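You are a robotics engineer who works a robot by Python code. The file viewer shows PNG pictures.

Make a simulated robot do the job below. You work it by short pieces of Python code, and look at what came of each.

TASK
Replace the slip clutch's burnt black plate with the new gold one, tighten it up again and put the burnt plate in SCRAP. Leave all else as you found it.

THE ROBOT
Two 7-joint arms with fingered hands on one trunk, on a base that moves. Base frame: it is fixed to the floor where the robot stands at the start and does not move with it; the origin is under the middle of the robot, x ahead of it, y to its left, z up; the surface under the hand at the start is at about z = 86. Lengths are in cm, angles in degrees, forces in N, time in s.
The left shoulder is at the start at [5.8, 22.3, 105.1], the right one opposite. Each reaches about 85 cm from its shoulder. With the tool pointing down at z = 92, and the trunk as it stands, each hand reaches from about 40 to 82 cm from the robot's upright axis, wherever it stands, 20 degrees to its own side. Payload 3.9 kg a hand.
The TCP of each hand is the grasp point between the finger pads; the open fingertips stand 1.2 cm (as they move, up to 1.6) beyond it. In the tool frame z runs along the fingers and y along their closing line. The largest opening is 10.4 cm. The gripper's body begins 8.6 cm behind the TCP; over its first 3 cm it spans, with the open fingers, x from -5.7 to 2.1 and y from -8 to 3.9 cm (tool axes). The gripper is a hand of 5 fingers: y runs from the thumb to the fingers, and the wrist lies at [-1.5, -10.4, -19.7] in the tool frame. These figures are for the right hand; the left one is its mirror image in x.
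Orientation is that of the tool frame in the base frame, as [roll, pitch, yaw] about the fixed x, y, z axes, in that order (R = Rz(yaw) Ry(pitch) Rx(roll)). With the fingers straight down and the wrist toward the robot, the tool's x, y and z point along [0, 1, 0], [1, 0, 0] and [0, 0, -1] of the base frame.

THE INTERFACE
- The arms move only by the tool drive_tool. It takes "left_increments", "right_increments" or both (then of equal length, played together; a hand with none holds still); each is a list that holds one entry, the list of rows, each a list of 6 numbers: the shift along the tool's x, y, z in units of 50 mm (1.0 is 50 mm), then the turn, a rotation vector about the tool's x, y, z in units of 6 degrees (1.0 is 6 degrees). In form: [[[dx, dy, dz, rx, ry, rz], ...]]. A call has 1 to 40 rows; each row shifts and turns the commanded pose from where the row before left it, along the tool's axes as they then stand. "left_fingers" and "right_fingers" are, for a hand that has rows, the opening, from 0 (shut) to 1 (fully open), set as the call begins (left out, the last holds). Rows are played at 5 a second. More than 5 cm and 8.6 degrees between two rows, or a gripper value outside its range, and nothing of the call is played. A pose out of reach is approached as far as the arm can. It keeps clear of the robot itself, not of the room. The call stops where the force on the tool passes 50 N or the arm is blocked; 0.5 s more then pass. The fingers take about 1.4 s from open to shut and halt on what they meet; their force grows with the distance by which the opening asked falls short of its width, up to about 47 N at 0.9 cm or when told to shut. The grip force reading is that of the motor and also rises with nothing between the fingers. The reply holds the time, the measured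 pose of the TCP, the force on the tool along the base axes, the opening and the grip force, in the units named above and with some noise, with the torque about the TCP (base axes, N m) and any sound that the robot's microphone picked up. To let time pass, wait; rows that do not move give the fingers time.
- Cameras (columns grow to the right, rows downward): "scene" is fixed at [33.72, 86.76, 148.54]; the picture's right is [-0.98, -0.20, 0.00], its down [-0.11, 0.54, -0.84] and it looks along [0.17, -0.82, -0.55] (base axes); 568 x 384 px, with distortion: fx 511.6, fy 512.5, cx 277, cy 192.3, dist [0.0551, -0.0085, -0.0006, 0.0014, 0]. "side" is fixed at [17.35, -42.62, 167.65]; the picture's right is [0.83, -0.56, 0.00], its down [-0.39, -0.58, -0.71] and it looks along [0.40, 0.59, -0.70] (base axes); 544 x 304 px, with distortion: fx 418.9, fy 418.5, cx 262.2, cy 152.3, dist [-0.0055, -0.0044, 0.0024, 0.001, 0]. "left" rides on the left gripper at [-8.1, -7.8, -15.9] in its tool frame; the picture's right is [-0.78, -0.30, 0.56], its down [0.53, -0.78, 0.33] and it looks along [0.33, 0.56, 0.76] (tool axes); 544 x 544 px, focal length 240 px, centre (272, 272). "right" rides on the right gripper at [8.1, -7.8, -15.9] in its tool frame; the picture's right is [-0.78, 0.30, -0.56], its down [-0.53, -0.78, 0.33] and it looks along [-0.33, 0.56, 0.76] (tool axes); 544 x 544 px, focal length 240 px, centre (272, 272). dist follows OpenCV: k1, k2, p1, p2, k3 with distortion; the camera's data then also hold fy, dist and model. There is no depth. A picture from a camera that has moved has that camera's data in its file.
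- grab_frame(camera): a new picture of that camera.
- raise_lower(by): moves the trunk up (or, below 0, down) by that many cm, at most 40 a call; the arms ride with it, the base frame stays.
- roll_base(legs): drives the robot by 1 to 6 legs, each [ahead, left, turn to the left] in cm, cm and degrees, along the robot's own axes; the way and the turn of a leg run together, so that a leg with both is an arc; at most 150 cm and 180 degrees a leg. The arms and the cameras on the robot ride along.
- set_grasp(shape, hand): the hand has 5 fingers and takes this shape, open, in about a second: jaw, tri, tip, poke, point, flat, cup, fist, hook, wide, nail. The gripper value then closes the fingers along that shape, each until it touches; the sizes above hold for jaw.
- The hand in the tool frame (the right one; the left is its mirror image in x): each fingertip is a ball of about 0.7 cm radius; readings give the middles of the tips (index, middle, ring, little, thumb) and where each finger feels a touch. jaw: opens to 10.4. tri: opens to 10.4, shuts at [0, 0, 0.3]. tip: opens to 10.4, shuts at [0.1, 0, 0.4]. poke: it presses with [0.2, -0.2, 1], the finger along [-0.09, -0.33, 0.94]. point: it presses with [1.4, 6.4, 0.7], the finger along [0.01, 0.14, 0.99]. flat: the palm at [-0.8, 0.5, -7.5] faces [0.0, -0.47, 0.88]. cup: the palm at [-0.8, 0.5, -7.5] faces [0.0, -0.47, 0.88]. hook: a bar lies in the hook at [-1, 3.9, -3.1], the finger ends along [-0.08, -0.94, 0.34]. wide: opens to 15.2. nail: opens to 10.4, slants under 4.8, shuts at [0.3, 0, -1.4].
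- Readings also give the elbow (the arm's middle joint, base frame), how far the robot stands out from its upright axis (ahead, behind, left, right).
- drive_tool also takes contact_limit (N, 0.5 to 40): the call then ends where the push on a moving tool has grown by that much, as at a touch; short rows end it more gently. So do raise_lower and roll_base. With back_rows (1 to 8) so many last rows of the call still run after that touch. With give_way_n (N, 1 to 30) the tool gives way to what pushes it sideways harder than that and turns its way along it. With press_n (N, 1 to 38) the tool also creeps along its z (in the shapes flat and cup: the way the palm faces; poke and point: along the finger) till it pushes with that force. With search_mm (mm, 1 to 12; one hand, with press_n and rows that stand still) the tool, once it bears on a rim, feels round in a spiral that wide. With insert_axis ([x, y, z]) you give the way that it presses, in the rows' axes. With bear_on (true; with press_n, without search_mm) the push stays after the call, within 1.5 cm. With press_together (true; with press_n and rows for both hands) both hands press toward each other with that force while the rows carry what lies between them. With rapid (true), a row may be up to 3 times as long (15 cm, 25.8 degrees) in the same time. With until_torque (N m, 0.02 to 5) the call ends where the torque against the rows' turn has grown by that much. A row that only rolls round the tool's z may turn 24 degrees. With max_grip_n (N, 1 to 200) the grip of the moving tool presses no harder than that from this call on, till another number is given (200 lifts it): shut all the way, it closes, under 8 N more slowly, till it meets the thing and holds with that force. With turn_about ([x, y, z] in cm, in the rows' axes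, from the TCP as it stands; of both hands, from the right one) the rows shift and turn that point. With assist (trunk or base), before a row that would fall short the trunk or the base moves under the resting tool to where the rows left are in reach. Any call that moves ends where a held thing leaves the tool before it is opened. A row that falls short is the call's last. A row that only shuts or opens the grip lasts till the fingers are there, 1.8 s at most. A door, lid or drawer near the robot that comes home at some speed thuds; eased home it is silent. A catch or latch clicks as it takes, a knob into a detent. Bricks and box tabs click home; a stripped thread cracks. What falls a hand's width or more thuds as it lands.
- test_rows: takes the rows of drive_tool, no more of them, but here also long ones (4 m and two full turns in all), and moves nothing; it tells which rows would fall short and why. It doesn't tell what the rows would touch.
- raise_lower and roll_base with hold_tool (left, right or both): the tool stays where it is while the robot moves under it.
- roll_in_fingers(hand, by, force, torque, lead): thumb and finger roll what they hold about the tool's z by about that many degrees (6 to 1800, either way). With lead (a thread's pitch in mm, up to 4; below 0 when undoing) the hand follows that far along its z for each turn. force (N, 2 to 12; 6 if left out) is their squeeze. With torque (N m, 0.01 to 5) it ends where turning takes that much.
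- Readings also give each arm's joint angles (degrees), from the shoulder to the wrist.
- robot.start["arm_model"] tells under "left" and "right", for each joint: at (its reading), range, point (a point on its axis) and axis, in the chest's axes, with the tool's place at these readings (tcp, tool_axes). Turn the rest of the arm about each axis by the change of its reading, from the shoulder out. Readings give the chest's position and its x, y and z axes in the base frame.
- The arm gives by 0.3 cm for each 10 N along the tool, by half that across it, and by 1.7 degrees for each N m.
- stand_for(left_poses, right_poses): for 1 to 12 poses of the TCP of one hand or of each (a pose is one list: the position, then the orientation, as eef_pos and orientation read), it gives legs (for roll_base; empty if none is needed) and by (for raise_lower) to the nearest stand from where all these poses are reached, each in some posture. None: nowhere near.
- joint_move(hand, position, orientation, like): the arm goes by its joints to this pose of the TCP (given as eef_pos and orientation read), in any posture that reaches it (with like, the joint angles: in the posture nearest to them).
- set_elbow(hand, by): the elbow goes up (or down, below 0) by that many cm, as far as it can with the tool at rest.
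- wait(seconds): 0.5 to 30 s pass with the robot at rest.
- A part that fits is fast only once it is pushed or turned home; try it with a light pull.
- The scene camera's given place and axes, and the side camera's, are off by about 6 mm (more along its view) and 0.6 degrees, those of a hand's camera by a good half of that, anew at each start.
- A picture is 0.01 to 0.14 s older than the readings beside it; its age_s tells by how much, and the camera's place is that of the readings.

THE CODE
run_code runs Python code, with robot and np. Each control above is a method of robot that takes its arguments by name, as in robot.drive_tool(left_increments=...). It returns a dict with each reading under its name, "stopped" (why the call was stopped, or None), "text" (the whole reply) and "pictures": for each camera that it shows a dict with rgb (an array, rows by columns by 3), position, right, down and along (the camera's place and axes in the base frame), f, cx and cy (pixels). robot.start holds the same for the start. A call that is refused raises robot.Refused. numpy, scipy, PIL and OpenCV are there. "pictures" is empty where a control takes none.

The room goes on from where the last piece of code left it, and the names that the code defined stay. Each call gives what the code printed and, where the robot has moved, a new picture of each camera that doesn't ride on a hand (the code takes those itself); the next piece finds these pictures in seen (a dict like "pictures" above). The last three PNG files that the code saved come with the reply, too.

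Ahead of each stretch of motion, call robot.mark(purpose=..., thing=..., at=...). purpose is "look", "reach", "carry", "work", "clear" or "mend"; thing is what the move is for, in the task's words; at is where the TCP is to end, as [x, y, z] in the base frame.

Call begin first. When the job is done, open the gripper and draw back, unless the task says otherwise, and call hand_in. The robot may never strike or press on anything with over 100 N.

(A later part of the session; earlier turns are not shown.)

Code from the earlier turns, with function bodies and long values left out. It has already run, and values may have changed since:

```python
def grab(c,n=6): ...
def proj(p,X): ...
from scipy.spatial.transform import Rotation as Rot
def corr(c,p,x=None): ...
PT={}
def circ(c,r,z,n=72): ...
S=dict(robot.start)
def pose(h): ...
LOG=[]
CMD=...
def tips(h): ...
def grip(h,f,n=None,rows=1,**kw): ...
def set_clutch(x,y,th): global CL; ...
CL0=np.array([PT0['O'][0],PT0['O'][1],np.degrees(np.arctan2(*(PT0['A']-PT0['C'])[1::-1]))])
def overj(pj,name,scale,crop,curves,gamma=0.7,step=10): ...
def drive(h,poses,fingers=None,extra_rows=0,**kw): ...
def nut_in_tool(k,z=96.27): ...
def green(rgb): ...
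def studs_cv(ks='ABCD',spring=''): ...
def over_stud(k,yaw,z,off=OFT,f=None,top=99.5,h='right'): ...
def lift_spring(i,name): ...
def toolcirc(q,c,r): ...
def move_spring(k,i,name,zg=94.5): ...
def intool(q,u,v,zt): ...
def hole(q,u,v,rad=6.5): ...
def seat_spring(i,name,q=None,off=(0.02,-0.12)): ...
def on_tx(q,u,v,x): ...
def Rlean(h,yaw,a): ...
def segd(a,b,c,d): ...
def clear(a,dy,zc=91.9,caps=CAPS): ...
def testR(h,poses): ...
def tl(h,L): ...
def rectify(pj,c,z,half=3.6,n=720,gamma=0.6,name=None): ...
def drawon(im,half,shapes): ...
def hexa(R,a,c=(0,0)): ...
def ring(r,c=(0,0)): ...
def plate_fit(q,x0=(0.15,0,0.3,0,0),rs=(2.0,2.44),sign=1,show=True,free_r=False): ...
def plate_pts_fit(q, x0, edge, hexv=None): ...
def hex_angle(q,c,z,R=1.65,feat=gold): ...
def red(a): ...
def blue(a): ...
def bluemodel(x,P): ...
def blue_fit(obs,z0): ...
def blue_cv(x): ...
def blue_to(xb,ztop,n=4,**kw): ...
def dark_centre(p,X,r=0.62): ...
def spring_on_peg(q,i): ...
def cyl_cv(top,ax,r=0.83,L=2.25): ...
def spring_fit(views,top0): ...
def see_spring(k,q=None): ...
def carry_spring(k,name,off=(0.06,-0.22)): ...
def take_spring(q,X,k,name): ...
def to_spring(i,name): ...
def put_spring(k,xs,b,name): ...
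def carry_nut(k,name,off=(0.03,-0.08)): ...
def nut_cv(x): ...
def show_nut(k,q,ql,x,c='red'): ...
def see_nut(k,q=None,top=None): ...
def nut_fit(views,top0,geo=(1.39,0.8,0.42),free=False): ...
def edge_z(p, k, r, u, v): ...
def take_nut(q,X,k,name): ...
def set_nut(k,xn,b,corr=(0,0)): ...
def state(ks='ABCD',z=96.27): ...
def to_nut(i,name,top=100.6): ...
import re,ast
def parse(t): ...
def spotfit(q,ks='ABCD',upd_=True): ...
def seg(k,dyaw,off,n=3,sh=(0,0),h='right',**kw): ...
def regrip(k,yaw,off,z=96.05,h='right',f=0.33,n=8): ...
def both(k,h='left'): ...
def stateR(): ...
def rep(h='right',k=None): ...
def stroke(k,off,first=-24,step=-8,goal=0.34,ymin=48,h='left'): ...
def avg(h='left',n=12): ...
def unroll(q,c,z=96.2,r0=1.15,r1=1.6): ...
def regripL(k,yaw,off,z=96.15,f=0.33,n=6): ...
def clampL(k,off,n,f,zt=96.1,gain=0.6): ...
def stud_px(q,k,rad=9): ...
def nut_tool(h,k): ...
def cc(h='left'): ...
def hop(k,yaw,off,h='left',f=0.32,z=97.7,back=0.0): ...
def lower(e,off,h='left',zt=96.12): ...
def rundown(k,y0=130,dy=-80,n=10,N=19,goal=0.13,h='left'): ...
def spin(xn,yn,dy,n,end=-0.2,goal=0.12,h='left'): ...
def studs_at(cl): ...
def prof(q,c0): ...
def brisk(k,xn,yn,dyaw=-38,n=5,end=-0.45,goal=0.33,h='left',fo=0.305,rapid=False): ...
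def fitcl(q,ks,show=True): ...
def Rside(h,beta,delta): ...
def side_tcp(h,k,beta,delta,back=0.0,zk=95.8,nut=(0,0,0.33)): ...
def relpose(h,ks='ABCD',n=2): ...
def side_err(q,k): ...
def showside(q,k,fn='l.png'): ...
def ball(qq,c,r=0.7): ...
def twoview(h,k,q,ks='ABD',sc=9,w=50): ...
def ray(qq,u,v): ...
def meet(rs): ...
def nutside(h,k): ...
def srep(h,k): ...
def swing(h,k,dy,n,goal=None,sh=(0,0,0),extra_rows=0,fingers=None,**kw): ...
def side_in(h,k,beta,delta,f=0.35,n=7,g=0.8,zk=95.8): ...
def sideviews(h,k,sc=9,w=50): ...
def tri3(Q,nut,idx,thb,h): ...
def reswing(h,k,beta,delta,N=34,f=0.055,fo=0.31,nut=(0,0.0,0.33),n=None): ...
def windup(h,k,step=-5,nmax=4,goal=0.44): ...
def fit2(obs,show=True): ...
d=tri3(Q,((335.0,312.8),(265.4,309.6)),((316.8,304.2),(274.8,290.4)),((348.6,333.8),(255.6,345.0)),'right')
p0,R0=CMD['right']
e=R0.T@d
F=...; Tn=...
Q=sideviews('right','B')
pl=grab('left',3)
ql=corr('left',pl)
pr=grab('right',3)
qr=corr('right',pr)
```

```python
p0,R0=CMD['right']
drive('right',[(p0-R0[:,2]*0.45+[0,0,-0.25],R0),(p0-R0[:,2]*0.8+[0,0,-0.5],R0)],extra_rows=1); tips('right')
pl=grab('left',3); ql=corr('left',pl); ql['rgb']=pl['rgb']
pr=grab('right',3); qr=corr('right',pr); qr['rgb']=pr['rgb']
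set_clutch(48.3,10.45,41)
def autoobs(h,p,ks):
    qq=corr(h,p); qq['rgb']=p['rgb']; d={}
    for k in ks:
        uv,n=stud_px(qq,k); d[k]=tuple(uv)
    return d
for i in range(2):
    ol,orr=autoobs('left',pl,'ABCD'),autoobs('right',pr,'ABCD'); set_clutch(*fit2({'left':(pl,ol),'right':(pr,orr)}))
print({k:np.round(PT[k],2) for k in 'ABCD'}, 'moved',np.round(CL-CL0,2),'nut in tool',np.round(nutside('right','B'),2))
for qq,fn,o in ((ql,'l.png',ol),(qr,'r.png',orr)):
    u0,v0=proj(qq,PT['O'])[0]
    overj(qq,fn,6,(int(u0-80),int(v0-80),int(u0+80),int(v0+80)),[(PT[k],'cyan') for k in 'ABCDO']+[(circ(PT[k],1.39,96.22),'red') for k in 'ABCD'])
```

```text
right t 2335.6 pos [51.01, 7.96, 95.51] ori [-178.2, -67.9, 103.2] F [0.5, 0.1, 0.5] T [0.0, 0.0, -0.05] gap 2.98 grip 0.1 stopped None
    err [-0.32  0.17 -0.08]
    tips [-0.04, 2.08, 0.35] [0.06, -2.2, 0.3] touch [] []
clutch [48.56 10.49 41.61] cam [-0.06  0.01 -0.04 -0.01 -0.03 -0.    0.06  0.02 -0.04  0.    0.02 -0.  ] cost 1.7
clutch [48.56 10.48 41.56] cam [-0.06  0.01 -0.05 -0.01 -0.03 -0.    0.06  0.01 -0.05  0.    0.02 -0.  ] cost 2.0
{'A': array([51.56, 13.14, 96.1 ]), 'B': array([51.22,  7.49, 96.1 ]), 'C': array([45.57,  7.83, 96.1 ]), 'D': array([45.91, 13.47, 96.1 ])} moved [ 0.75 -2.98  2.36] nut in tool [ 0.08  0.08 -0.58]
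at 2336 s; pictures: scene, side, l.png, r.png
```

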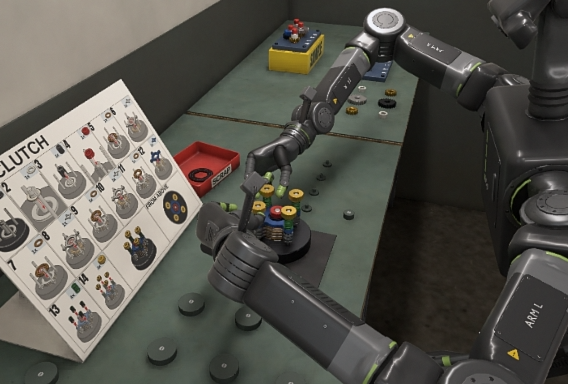

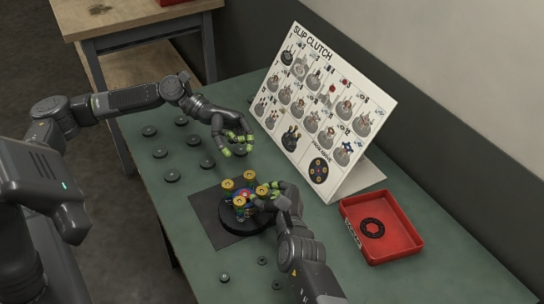

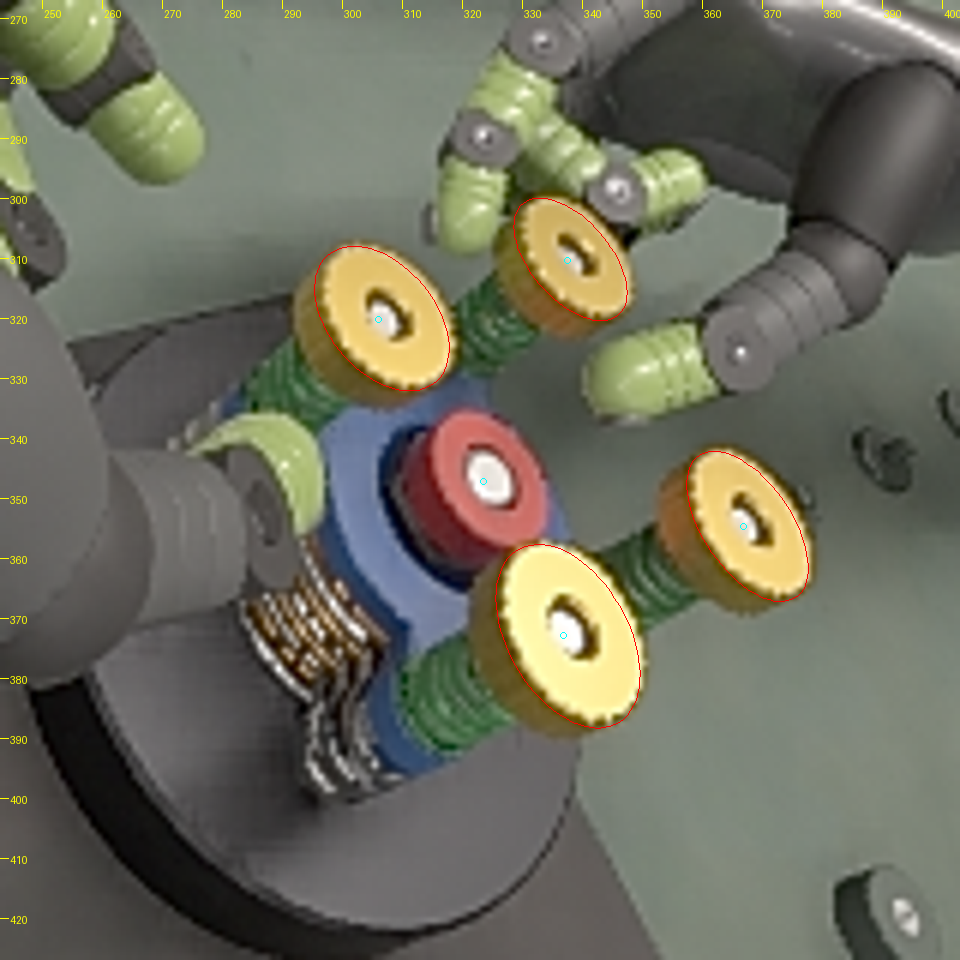

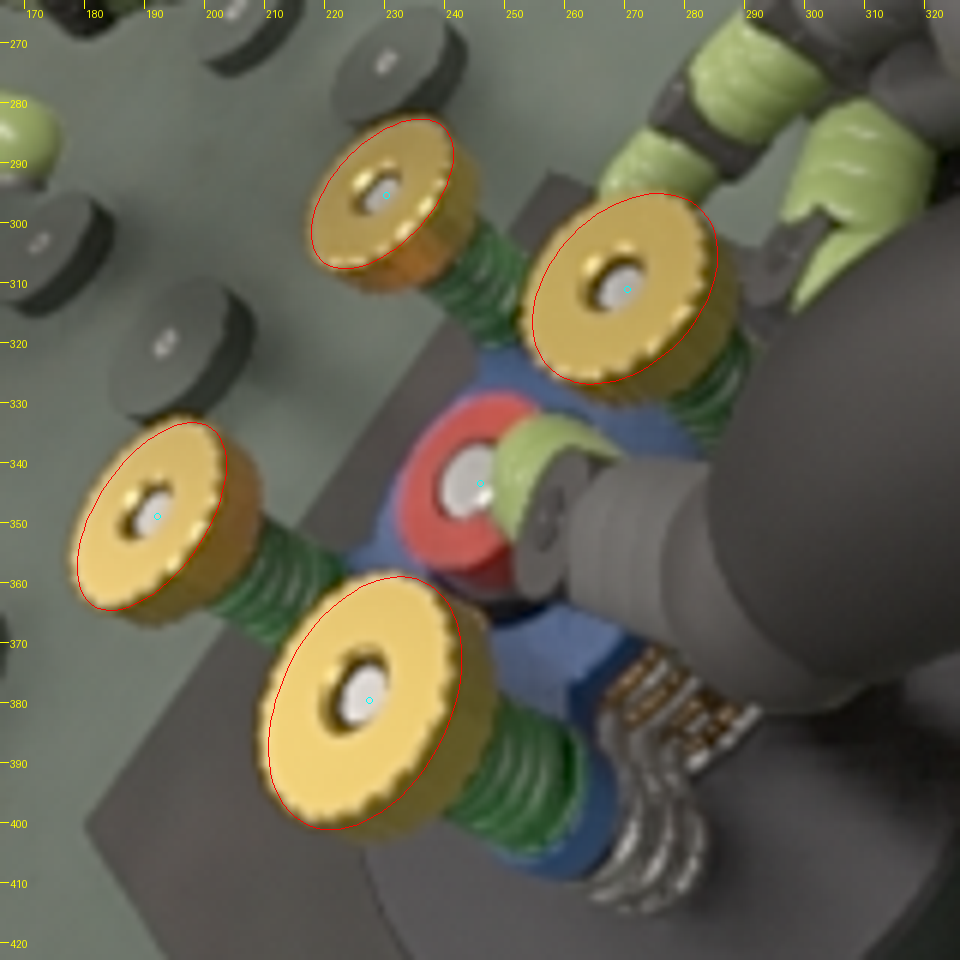

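```python
robot.mark(purpose="reach", thing="third thumb nut to tighten", at=[50.4,8.9,95.35])
def around(h,k,b0,b1,delta,nut0,nut1,n,er,zk=95.87):
    ps=[]
    for f in np.arange(1,n+1)/n:
        t,R=side_tcp(h,k,b0+(b1-b0)*f,delta,zk=zk,nut=np.array(nut0)*(1-f)+np.array(nut1)*f); ps.append((t-er,R))
    return ps
er=np.array([-0.15,0.05,0.0])
drive('right',around('right','B',105,124,22,(0.05,0.05,-0.5),(-0.05,0.08,-0.55),4,er),0.3,extra_rows=1)
print('nut in tool',np.round(nutside('right','B'),2)); er=0.5*er+0.5*(pose('right')[0]-CMD['right'][0])
drive('right',around('right','B',124,124,22,(-0.05,0.08,-0.55),(-0.2,0.12,-1.5),3,er),0.1,extra_rows=2,max_grip_n=9)
Tn,F=srep('right','B'); print(S['right_fingertips'])
Q=sideviews('right','B')
```

```text
right t 2336.9 pos [50.73, 7.95, 95.91] ori [-178.6, -67.8, 122.4] F [-0.1, -0.3, 0.6] T [-0.03, -0.01, -0.01] gap 3.18 grip 0.0 stopped None
    err [-0.28  0.12  0.2 ]
nut in tool [-0.35  0.15 -0.57]
right t 2338.4 pos [50.25, 8.8, 95.31] ori [-179.0, -67.8, 122.8] F [1.2, 2.8, 0.3] T [0.01, -0.01, 0.02] gap 1.61 grip 8.8 stopped None
    err [-0.26  0.25 -0.08]
  >> beta 123.9 Tnut 0.03 Ftool [0.9 2.6 1.4] g 8.8 tips [0.13, 1.1, 0.26] [-0.03, -1.2, 0.08] touch [[0.0, 1.16, -0.65], [-0.69, 0.54, -2.9], -, -, [-0.12, -1.21, -1.03]] nut [-0.16  0.07 -1.69]
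[[0.13, 1.1, 0.26], [-0.83, -0.37, -5.49], [-2.47, -0.84, -6.22], [-3.58, -0.69, -6.82], [-0.03, -1.2, 0.08]]
at 2338 s; pictures: scene, side, l.png, r.png
```

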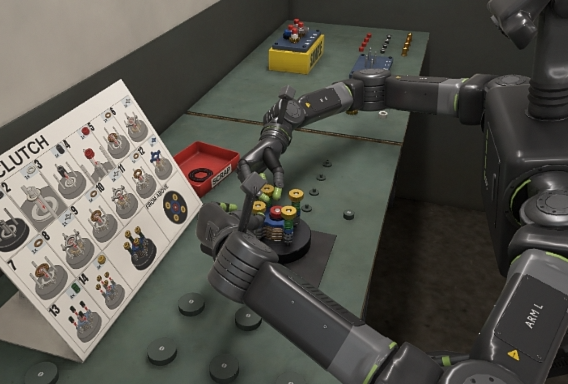

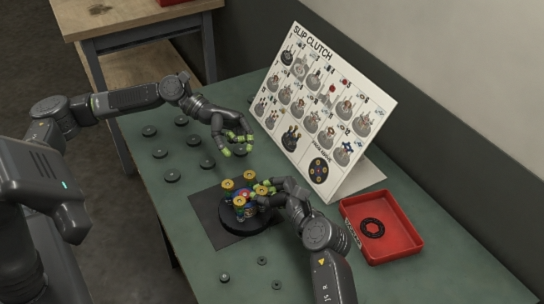

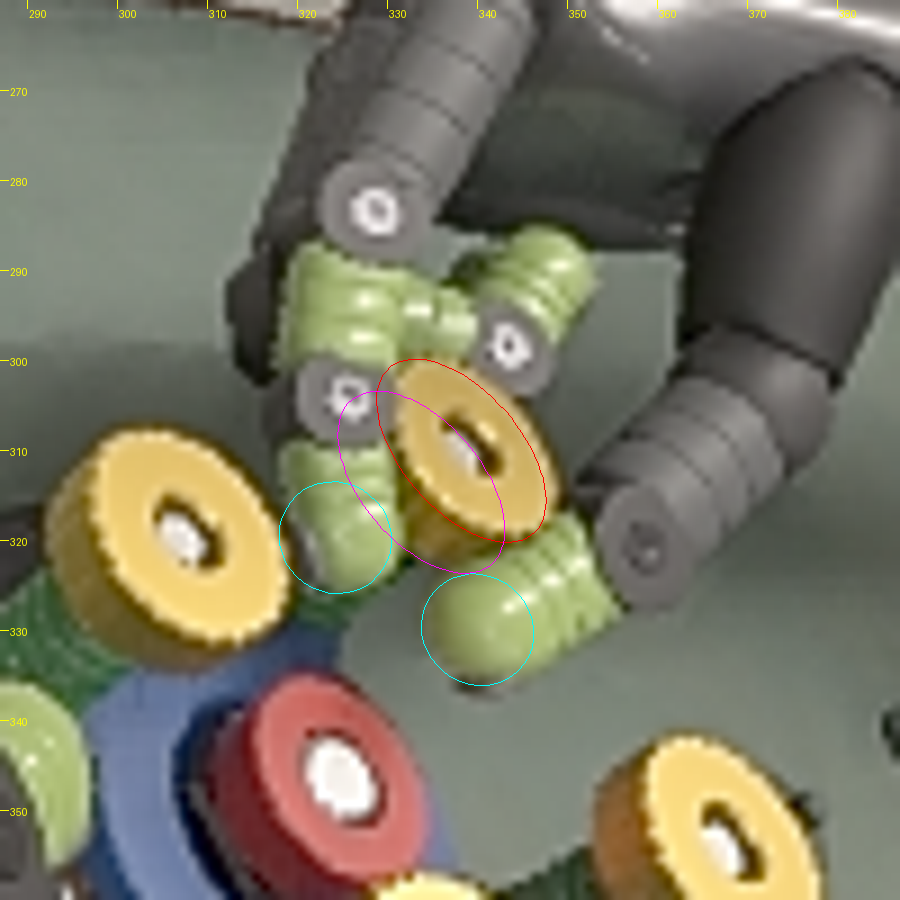

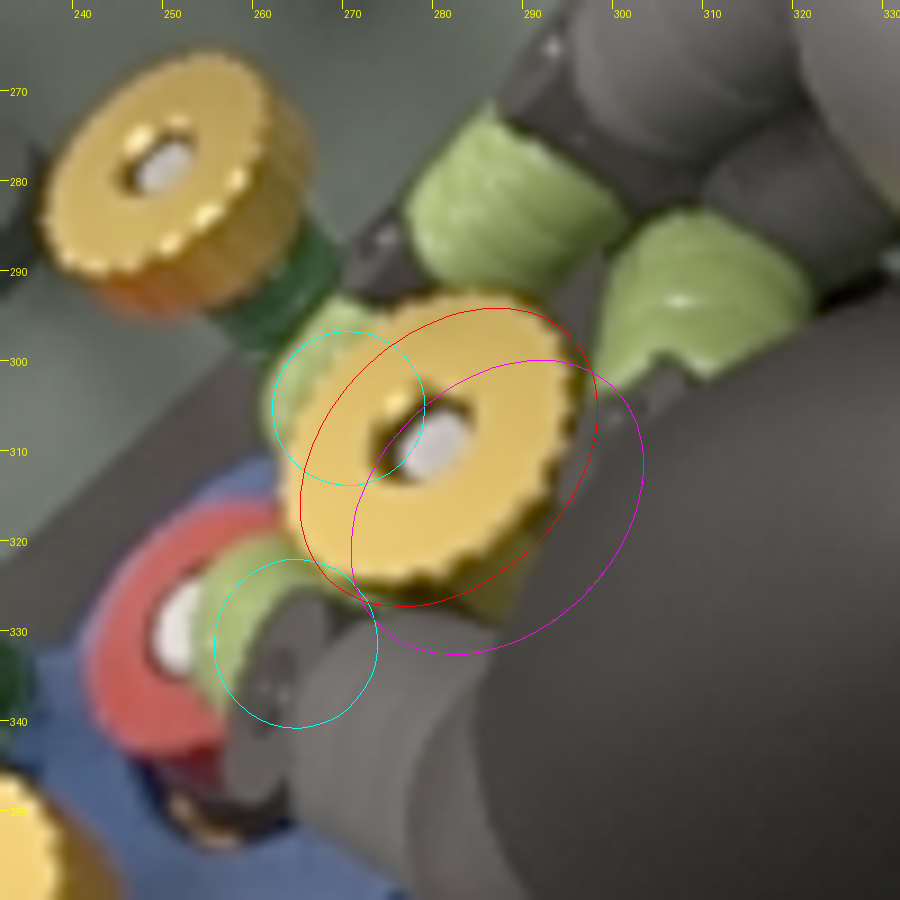

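```python
p0,R0=CMD['right']
drive('right',[(p0+[0,0,0.3],R0)]); srep('right','B')
p0,R0=CMD['right']
drive('right',[(p0+R0@np.array([0.05,0.05,0.15]),R0)],0.0,extra_rows=2,max_grip_n=33)
def srep(h,k):
    p,R=pose(h); F=np.array(S[h+'_force']); T=np.array(S[h+'_torque']); tp=S[h+'_fingertips']
    c=R@OC/100; Tn=(T-np.cross(c,F))[2]
    z=R[:,2]; print('  >> beta %.1f'%np.degrees(np.arctan2(z[1],z[0])),'Tnut %.2f'%Tn,'Ftool',np.round(R.T@F,1),'g',S[h+'_grasp_force'],'tips',tp[0],tp[4],'touch',re.search(h+r'_touch: (.*)',LOG[-1]).group(1) if h+'_touch' in LOG[-1] else None,'nut',np.round(nutside(h,k),2))
    return Tn,R.T@F
def swing(h,k,dy,n,goal=None,sh=(0,0,0),extra_rows=0,fingers=None,**kw):
    p0,R0=CMD[h]; o=OC; c=p0+R0@o; ps=[]
    for f in np.arange(1,n+1)/n:
        R=Rot.from_euler('z',dy*f,degrees=True).as_matrix()@R0; ps.append((c-R@o+R@np.array(sh,float)*f,R))
    if goal: kw['until_torque']=goal
    r=drive(h,ps,fingers,extra_rows=extra_rows,**kw); return (r,)+srep(h,k)
OC=np.array([-0.2,0.1,-1.7])
Tn,F=srep('right','B')
Q=sideviews('right','B')
```

```text
right t 2339.2 pos [50.3, 8.95, 95.59] ori [-178.4, -67.7, 122.2] F [0.8, 4.0, -2.5] T [0.0, 0.03, 0.0] gap 1.4 grip 8.6 stopped None
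    err [-0.21  0.4  -0.1 ]
  >> beta 123.9 Tnut 0.01 Ftool [-1.2  2.9  3.6] g 8.6 tips [0.13, 1.0, 0.32] [0.0, -0.98, 0.17] touch [[-0.03, 1.17, -0.87], -, -, -, [-0.02, -1.1, -1.16]] nut [-0.46 -0.05 -1.68]
right t 2340.0 pos [50.18, 9.03, 95.48] ori [-178.1, -67.8, 122.2] F [1.4, 6.9, -4.8] T [0.06, 0.02, 0.08] gap 1.34 grip 33.0 stopped None
    err [-0.29  0.32 -0.2 ]
  >> beta 124.3 Tnut -0.01 Ftool [-2.5  5.1  6.4] g 33.0 tips [0.38, 0.45, 0.14] [0.19, -0.82, 0.12] touch [[0.21, 1.16, -1.01], [-0.68, 0.36, -3.21], -, -, [0.07, -1.1, -1.35]] nut [-0.41 -0.   -1.84]
at 2340 s; pictures: scene, side, l.png, r.png
```

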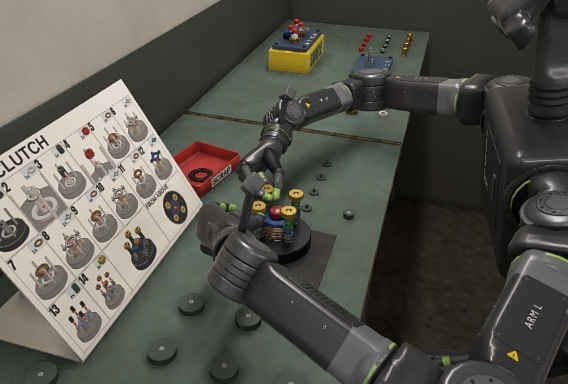

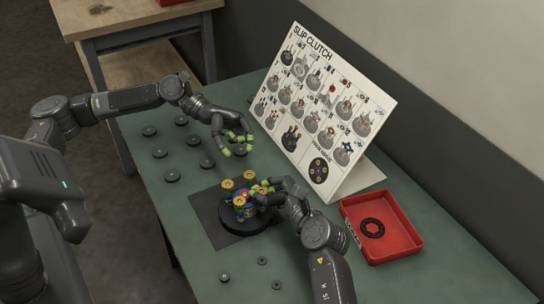

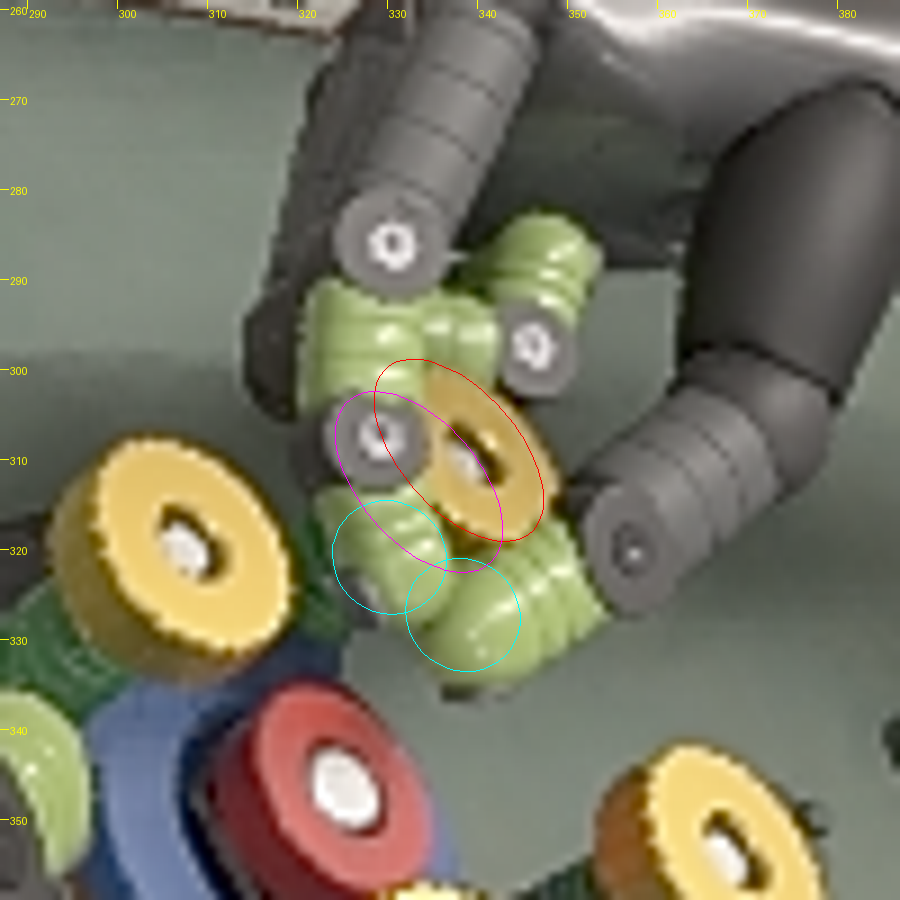

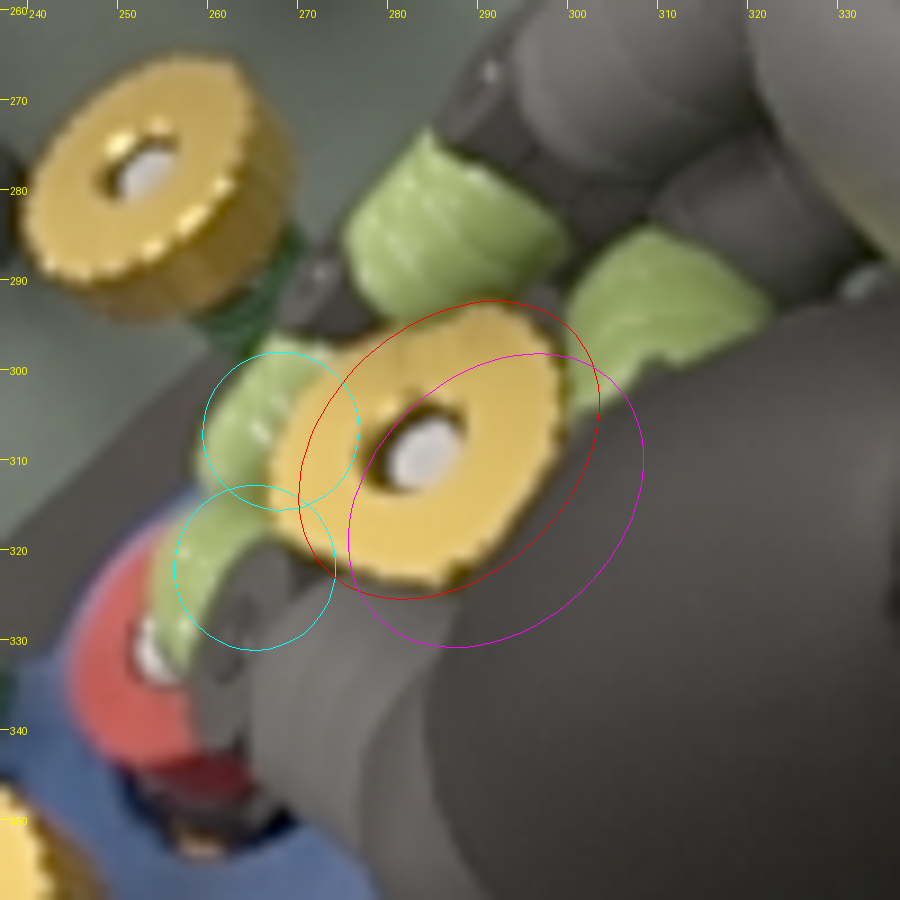

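```python
robot.mark(purpose="work", thing="third thumb nut to tighten", at=[50.8,9.2,95.45])
OC=np.array([-0.25,0.1,-1.9])
def windup(h,k,step=-5,nmax=6,goal=0.46,fmax=11):
    best=-1
    for i in range(nmax):
        F=pose(h)[1].T@np.array(S[h+'_force'])
        r,Tn,F=swing(h,k,step,2,sh=tuple(np.clip(F*0.018,-0.12,0.12)*(np.abs(F)>2.5)))
        if r['stopped'] or Tn>=goal or np.linalg.norm(F)>fmax or (best>0.15 and Tn<best-0.01): break
        best=max(best,Tn)
    return Tn,F
Tn,F=windup('right','B')
Q=sideviews('right','B')
```

```text
right t 2340.7 pos [50.39, 9.19, 95.38] ori [-178.3, -67.7, 117.5] F [-0.9, 2.7, -2.5] T [-0.01, -0.02, 0.05] gap 1.34 grip 33.3 stopped None
    err [-0.25  0.26 -0.22]
  >> beta 119.3 Tnut 0.04 Ftool [-1.2  0.6  3.5] g 33.3 tips [0.27, 0.39, -0.01] [0.12, -0.77, -0.04] touch [[0.2, 1.0, -0.99], [-0.7, 0.41, -3.26], -, -, [0.09, -1.17, -1.33]] nut [-0.33 -0.11 -1.91]
right t 2341.5 pos [50.39, 9.35, 95.45] ori [-179.3, -68.1, 113.1] F [-1.6, 1.8, -3.9] T [0.06, 0.05, 0.05] gap 1.18 grip 33.2 stopped None
    err [-0.36  0.29 -0.13]
  >> beta 113.9 Tnut 0.06 Ftool [-2.8 -0.7  3.6] g 33.2 tips [0.26, 0.43, 0.09] [0.21, -0.94, 0.04] touch [[0.24, 1.32, -1.59], [-0.68, 0.37, -3.24], -, -, [0.15, -1.19, -1.45]] nut [-0.44  0.01 -2.02]
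right t 2342.4 pos [50.73, 9.43, 95.4] ori [-178.3, -68.1, 107.3] F [2.1, 1.5, -7.1] T [0.14, 0.05, 0.05] gap 1.18 grip 32.8 stopped None
    err [-0.16  0.26 -0.1 ]
  >> beta 109.1 Tnut 0.00 Ftool [-6.3  2.6  3.3] g 32.8 tips [0.26, 0.43, 0.09] [0.21, -0.94, 0.04] touch [[0.19, 1.35, -1.67], [-0.68, 0.34, -3.34], -, -, [0.03, -1.26, -1.4]] nut [-0.37 -0.17 -2.  ]
right t 2343.1 pos [50.87, 9.44, 95.43] ori [-179.0, -68.0, 102.7] F [2.5, 1.4, -5.7] T [0.09, 0.04, 0.1] gap 1.18 grip 33.1 stopped None
    err [-0.21  0.2   0.05]
  >> beta 103.8 Tnut 0.05 Ftool [-5.   2.8  2.8] g 33.1 tips [0.26, 0.43, 0.09] [0.15, -0.79, 0.04] touch [[0.27, 1.3, -1.59], [-0.65, 0.26, -3.31], -, -, [0.04, -1.13, -1.45]] nut [-0.4  -0.12 -1.97]
right t 2343.9 pos [51.04, 9.55, 95.36] ori [-179.2, -67.8, 98.1] F [-1.8, 0.7, 0.6] T [-0.02, -0.05, -0.04] gap 1.19 grip 33.0 stopped None
    err [-0.25  0.24  0.08]
  >> beta 99.0 Tnut -0.01 Ftool [ 0.9 -1.7  0.7] g 33.0 tips [0.25, 0.31, 0.08] [0.15, -0.79, 0.04] touch [[0.22, 1.33, -1.59], [-0.67, 0.35, -3.34], -, -, [0.14, -1.14, -1.47]] nut [-0.37 -0.14 -2.08]
right t 2344.7 pos [51.22, 9.4, 95.45] ori [-179.5, -67.7, 93.3] F [-1.9, 0.7, 1.0] T [-0.06, -0.02, -0.01] gap 1.19 grip 32.8 stopped None
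    err [-0.23  0.07  0.17]
  >> beta 93.8 Tnut 0.02 Ftool [ 1.2 -1.9  0.4] g 32.8 tips [0.36, 0.26, 0.06] [0.19, -0.84, -0.02] touch [[0.15, 1.3, -1.69], [-0.69, 0.33, -3.35], -, -, [0.25, -1.24, -1.38]] nut [-0.4  -0.13 -1.9 ]
at 2345 s; pictures: scene, side, l.png, r.png
```

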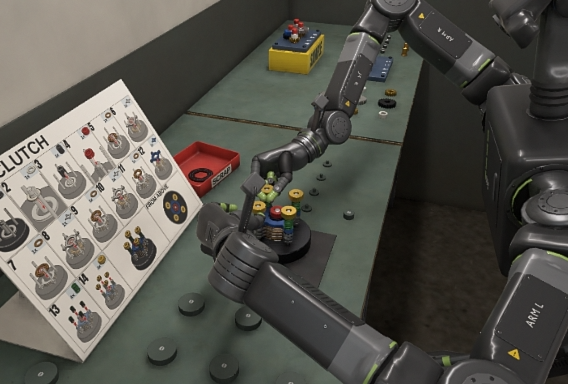

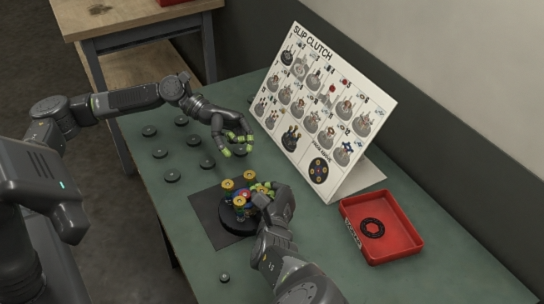

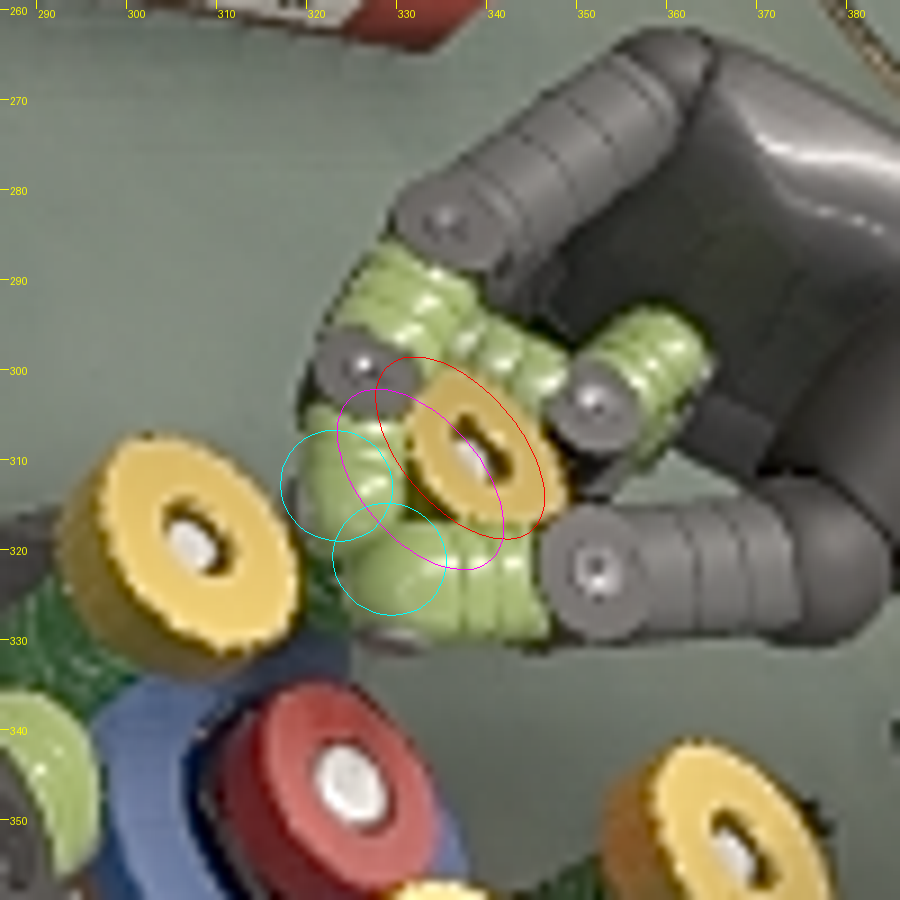

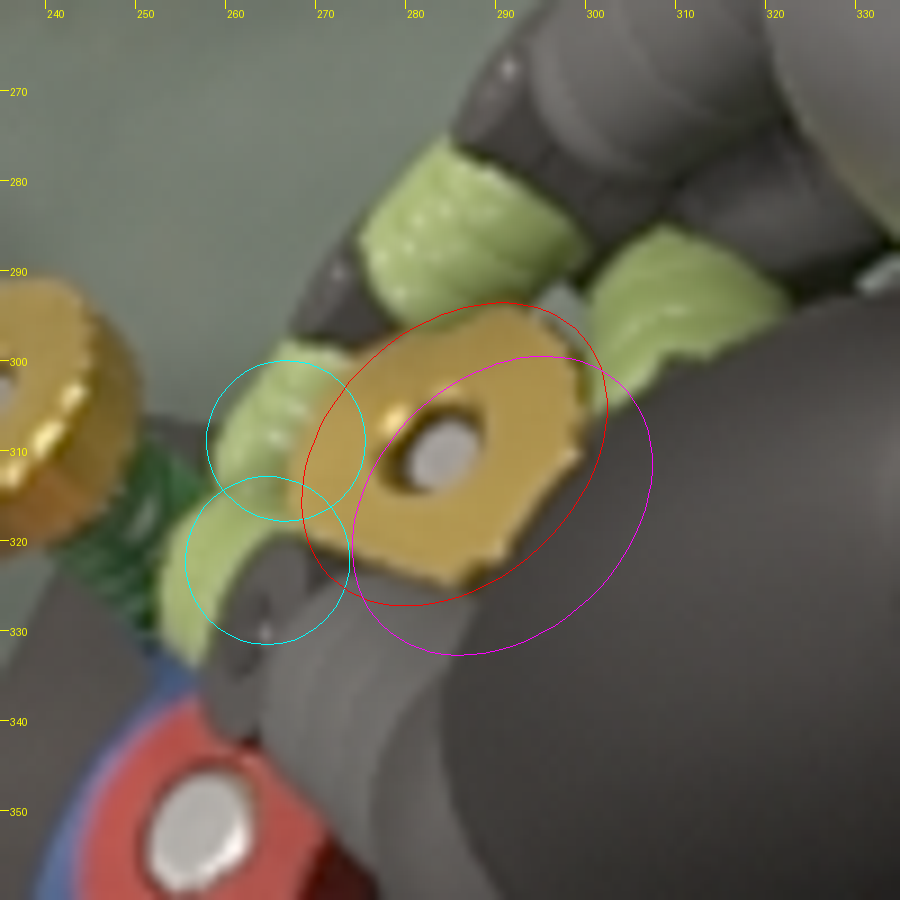

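```python
seenl={}
for t in LOG:
    d=t.split('\n'); ck=d[0]
    for l in d:
        key=l.split(':')[0]
        if not key.startswith(('clock','left_','right_','trunk travel','robot x','stands out','chest','right joints allow','left joints allow')): seenl.setdefault(key,[]).append((ck,l))
for k,v in seenl.items():
    print(k,len(v))
    if k not in ('stopped','fingers rolled','strokes'):
        for x in v[-12:]: print('    ',x)
print(S['right_elbow'],S['right_joint angles'])
```

```text
fingers rolled 29
strokes 29
stopped in row 4 (right hand) 1
     ('clock: 94.2', 'stopped in row 4 (right hand): the held thing left the tool; the commanded pose is now the measured one')
stopped in row 3 (right hand) 2
     ('clock: 134.6', 'stopped in row 3 (right hand): the held thing left the tool; the commanded pose is now the measured one')
     ('clock: 1484.3', 'stopped in row 3 (right hand): the held thing left the tool; the commanded pose is now the measured one')
stopped 9
stopped in row 6 (right hand) 4
     ('clock: 433.1', "stopped in row 6 (right hand): the force on the tool changed by as much as was asked; the commanded pose now lies on the row's line, as far along as the tool got")
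     ('clock: 1096.4', "stopped in row 6 (right hand): the force on the tool changed by as much as was asked; the commanded pose now lies on the row's line, as far along as the tool got")
     ('clock: 1446.2', "stopped in row 6 (right hand): the force on the tool changed by as much as was asked; the commanded pose now lies on the row's line, as far along as the tool got")
     ('clock: 1642.4', "stopped in row 6 (right hand): the force on the tool changed by as much as was asked; the commanded pose now lies on the row's line, as far along as the tool got")
stopped in row 5 (right hand) 3
     ('clock: 724.1', "stopped in row 5 (right hand): the force on the tool changed by as much as was asked; the commanded pose now lies on the row's line, as far along as the tool got")
     ('clock: 815.0', 'stopped in row 5 (right hand): the held thing left the tool; the commanded pose is now the measured one')
     ('clock: 1395.5', "stopped in row 5 (right hand): the force on the tool changed by as much as was asked; the commanded pose now lies on the row's line, as far along as the tool got")
stopped in row 9 (right hand) 2
     ('clock: 1411.7', "stopped in row 9 (right hand): the force on the tool changed by as much as was asked; the commanded pose now lies on the row's line, as far along as the tool got")
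     ('clock: 1427.0', "stopped in row 9 (right hand): the force on the tool changed by as much as was asked; the commanded pose now lies on the row's line, as far along as the tool got")
stopped in row 7 (right hand) 2
     ('clock: 1443.6', "stopped in row 7 (right hand): the force on the tool changed by as much as was asked; the commanded pose now lies on the row's line, as far along as the tool got")
     ('clock: 2315.9', 'stopped in row 7 (right hand): the torque grew by the amount asked; the commanded pose is now the measured one')
stopped in row 10 (right hand) 1
     ('clock: 1464.6', "stopped in row 10 (right hand): the force on the tool changed by as much as was asked; the commanded pose now lies on the row's line, as far along as the tool got")
stopped in row 10 (left hand) 3
     ('clock: 1518.7', "stopped in row 10 (left hand): the force on the tool changed by as much as was asked; the commanded pose now lies on the row's line, as far along as the tool got")
     ('clock: 1538.8', "stopped in row 10 (left hand): the force on the tool changed by as much as was asked; the commanded pose now lies on the row's line, as far along as the tool got")
     ('clock: 2253.5', 'stopped in row 10 (left hand): the torque grew by the amount asked; the commanded pose is now the measured one')
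stopped in row 8 (left hand) 1
     ('clock: 1532.6', 'stopped in row 8 (left hand): the held thing left the tool; the commanded pose is now the measured one')
stopped in row 4 (left hand) 1
     ('clock: 1559.8', "stopped in row 4 (left hand): the force on the tool changed by as much as was asked; the commanded pose now lies on the row's line, as far along as the tool got")
stopped in row 15 (left hand) 1
     ('clock: 1584.0', "stopped in row 15 (left hand): the force on the tool changed by as much as was asked; the commanded pose now lies on the row's line, as far along as the tool got")
stopped in row 12 (right hand) 1
     ('clock: 1605.8', "stopped in row 12 (right hand): the force on the tool changed by as much as was asked; the commanded pose now lies on the row's line, as far along as the tool got")
stopped in row 19 (right hand) 1
     ('clock: 1626.4', "stopped in row 19 (right hand): the force on the tool changed by as much as was asked; the commanded pose now lies on the row's line, as far along as the tool got")
stopped in row 17 (right hand) 1
     ('clock: 1646.6', "stopped in row 17 (right hand): the force on the tool changed by as much as was asked; the commanded pose now lies on the row's line, as far along as the tool got")
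stopped in row 20 (right hand) 1
     ('clock: 1665.5', "stopped in row 20 (right hand): the force on the tool changed by as much as was asked; the commanded pose now lies on the row's line, as far along as the tool got")
stopped in row 8 (right hand) 1
     ('clock: 1683.3', "stopped in row 8 (right hand): the force on the tool changed by as much as was asked; the commanded pose now lies on the row's line, as far along as the tool got")
stopped in row 21 (right hand) 1
     ('clock: 1689.1', "stopped in row 21 (right hand): the force on the tool changed by as much as was asked; the commanded pose now lies on the row's line, as far along as the tool got")
stopped in row 13 (right hand) 2
     ('clock: 1836.6', "stopped in row 13 (right hand): the force on the tool changed by as much as was asked; the commanded pose now lies on the row's line, as far along as the tool got")
     ('clock: 2028.4', "stopped in row 13 (right hand): the force on the tool changed by as much as was asked; the commanded pose now lies on the row's line, as far along as the tool got")
stopped in row 5 (left hand) 1
     ('clock: 2234.7', 'stopped in row 5 (left hand): the torque grew by the amount asked; the commanded pose is now the measured one')
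stopped in row 2 (right hand) 1
     ('clock: 2320.1', 'stopped in row 2 (right hand): the held thing left the tool; the commanded pose is now the measured one')
[32.55, -30.51, 122.13] [134.3, 17.2, -139.8, 112.8, -33.4, -29.2, -127.4]
at 2345 s; pictures: none, as the robot has not moved
```

```python
def beta_of(R): return np.degrees(np.arctan2(R[1,2],R[0,2]))
def track2(ks='ACD',kr='ACD'):
    pl=grab('left',2); pr=grab('right',2)
    for i in range(2): x=fit2({'left':(pl,autoobs('left',pl,ks)),'right':(pr,autoobs('right',pr,kr))},show=(i==1)); set_clutch(*x)
    print('    moved',np.round(CL-CL0,2))
def unwrap(h,k,b1,delta=22,back=1.45):
    p0,R0=CMD[h]; b0=beta_of(R0); pb=p0-R0[:,2]*back; o=np.array([OC[0],OC[1],OC[2]+back]); c=pb+R0@o
    ps=[(p0-R0[:,2]*back*0.7,R0),(pb,R0)]; db=(b1-b0+180)%360-180; n=max(1,int(np.ceil(abs(db)/6.5)))
    for f in np.arange(1,n+1)/n:
        R=Rside(h,b0+db*f,delta); ps.append((c-R@o,R))
    drive(h,ps,0.3); tips(h)
def wrap(h,k,N=33,zk=95.95,delta=22):
    b=beta_of(CMD[h][1]); er=pose(h)[0]-CMD[h][0]; s=1 if h=='right' else -1; n0=nutside(h,k); print('    nut before',np.round(n0,2))
    drive(h,around(h,k,b,b,delta,n0,(-0.2*s,0.0,-1.7),3,0.6*er,zk=zk),0.08,extra_rows=1,max_grip_n=10)
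    p0,R0=CMD[h]; drive(h,[(p0+R0[:,2]*0.15,R0)],0.0,extra_rows=1,max_grip_n=N)
    return srep(h,k)
unwrap('right','B',126)
track2('ABCD','ABCD')
Tn,F=wrap('right','B')
if np.linalg.norm(F)<10: Tn,F=windup('right','B',step=-5.5)
Q=sideviews('right','B')
```

```text
right t 2346.7 pos [51.16, 8.0, 95.7] ori [-178.5, -68.0, 124.3] F [0.6, -0.1, -0.6] T [0.01, 0.0, 0.0] gap 3.19 grip 0.1 stopped None
    err [-0.13  0.16 -0.12]
    tips [-0.03, 2.35, 0.52] [0.02, -2.4, 0.3] touch [] []
clutch [48.53 10.57 41.51] cam [-0.18 -0.04 -0.    0.03 -0.09 -0.   -0.01  0.14 -0.06 -0.05 -0.01  0.  ] cost 4.0
    moved [ 0.71 -2.89  2.31]
    nut before [-0.04 -0.23 -0.37]
right t 2348.0 pos [50.24, 8.82, 95.52] ori [-178.7, -67.9, 124.1] F [4.1, -2.0, -0.8] T [0.04, 0.06, 0.03] gap 1.56 grip 10.1 stopped None
    err [-0.05  0.01 -0.05]
right t 2349.0 pos [50.22, 8.95, 95.49] ori [-178.4, -68.2, 124.2] F [5.9, 0.7, -0.1] T [0.08, 0.08, 0.12] gap 1.34 grip 33.1 stopped None
    err [ 0.01  0.02 -0.02]
  >> beta 125.9 Tnut 0.03 Ftool [-1.1  5.2 -2.7] g 33.1 tips [0.3, 0.55, 0.02] [0.17, -0.85, 0.09] touch [[0.2, 1.41, -1.55], [-0.7, 0.69, -3.08], -, -, [0.2, -1.04, -1.06]] nut [-0.34 -0.03 -1.67]
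right t 2349.8 pos [50.41, 9.11, 95.49] ori [-177.7, -68.4, 118.0] F [3.0, -0.9, 0.2] T [0.12, 0.02, 0.09] gap 1.32 grip 33.3 stopped None
    err [-0.04  0.07 -0.04]
  >> beta 120.5 Tnut 0.05 Ftool [-0.6  2.1 -2.2] g 33.3 tips [0.26, 0.41, 0.03] [0.3, -0.76, 0.12] touch [[0.17, 0.99, -0.93], [-0.7, 0.5, -3.2], -, -, [0.15, -1.06, -1.12]] nut [-0.34 -0.11 -1.71]
right t 2350.4 pos [50.51, 9.27, 95.35] ori [-178.3, -68.1, 113.4] F [3.1, -1.1, 0.7] T [0.14, 0.06, 0.04] gap 1.35 grip 33.0 stopped None
    err [-0.1   0.14 -0.18]
  >> beta 115.2 Tnut -0.00 Ftool [-0.2  2.3 -2.4] g 33.0 tips [0.26, 0.41, 0.03] [0.29, -0.87, 0.13] touch [[0.17, 0.87, -0.84], [-0.74, 0.44, -3.25], -, -, [0.23, -1.02, -1.24]] nut [-0.26 -0.11 -1.86]
right t 2351.2 pos [50.72, 9.34, 95.39] ori [-179.2, -68.1, 108.7] F [3.4, -1.5, -1.4] T [0.22, 0.04, 0.07] gap 1.34 grip 33.1 stopped None
    err [-0.05  0.13 -0.14]
  >> beta 109.6 Tnut 0.02 Ftool [-2.2  2.7 -1.8] g 33.1 tips [0.26, 0.41, 0.03] [0.29, -0.87, 0.13] touch [[0.23, 1.0, -0.91], [-0.73, 0.39, -3.23], -, -, [0.24, -1.19, -1.13]] nut [-0.3  -0.16 -1.84]
right t 2352.1 pos [50.84, 9.44, 95.37] ori [-178.9, -68.0, 102.8] F [5.5, 1.7, -0.6] T [0.16, -0.01, 0.13] gap 1.24 grip 33.3 stopped None
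    err [-0.14  0.16 -0.16]
  >> beta 104.0 Tnut 0.02 Ftool [-0.4  5.8  0.5] g 33.3 tips [0.26, 0.41, 0.03] [0.24, -0.76, 0.14] touch [[0.25, 0.9, -0.93], [-0.72, 0.48, -3.23], -, -, [0.23, -0.98, -1.23]] nut [-0.31 -0.12 -1.92]
right t 2353.2 pos [51.07, 9.3, 95.35] ori [-178.2, -68.0, 96.5] F [1.5, -0.3, 1.2] T [0.15, 0.0, 0.07] gap 1.24 grip 28.4 stopped None
    err [-0.19 -0.04 -0.18]
  >> beta 98.4 Tnut 0.04 Ftool [ 0.9  1.4 -0.9] g 28.4 tips [0.26, 0.41, 0.03] [0.26, -0.96, 0.06] touch [[0.26, 0.9, -0.85], [-0.71, 0.43, -3.21], -, -, [0.22, -1.04, -1.25]] nut [-0.23 -0.14 -1.77]
right t 2355.0 pos [51.1, 9.39, 95.38] ori [-178.0, -68.0, 91.1] F [-0.6, -1.2, -6.3] T [0.39, 0.02, -0.01] gap 1.22 grip 33.8 stopped None
    err [-0.33  0.02 -0.15]
  >> beta 93.3 Tnut 0.00 Ftool [-6.3 -0.6  1.3] g 33.8 tips [0.16, 0.34, 0.15] [0.16, -0.84, 0.12] touch [[0.11, 0.92, -0.91], [-0.69, 0.32, -3.25], -, -, [0.19, -1.05, -1.3]] nut [-0.29 -0.02 -1.84]
at 2355 s; pictures: scene, side, l.png, r.png
```

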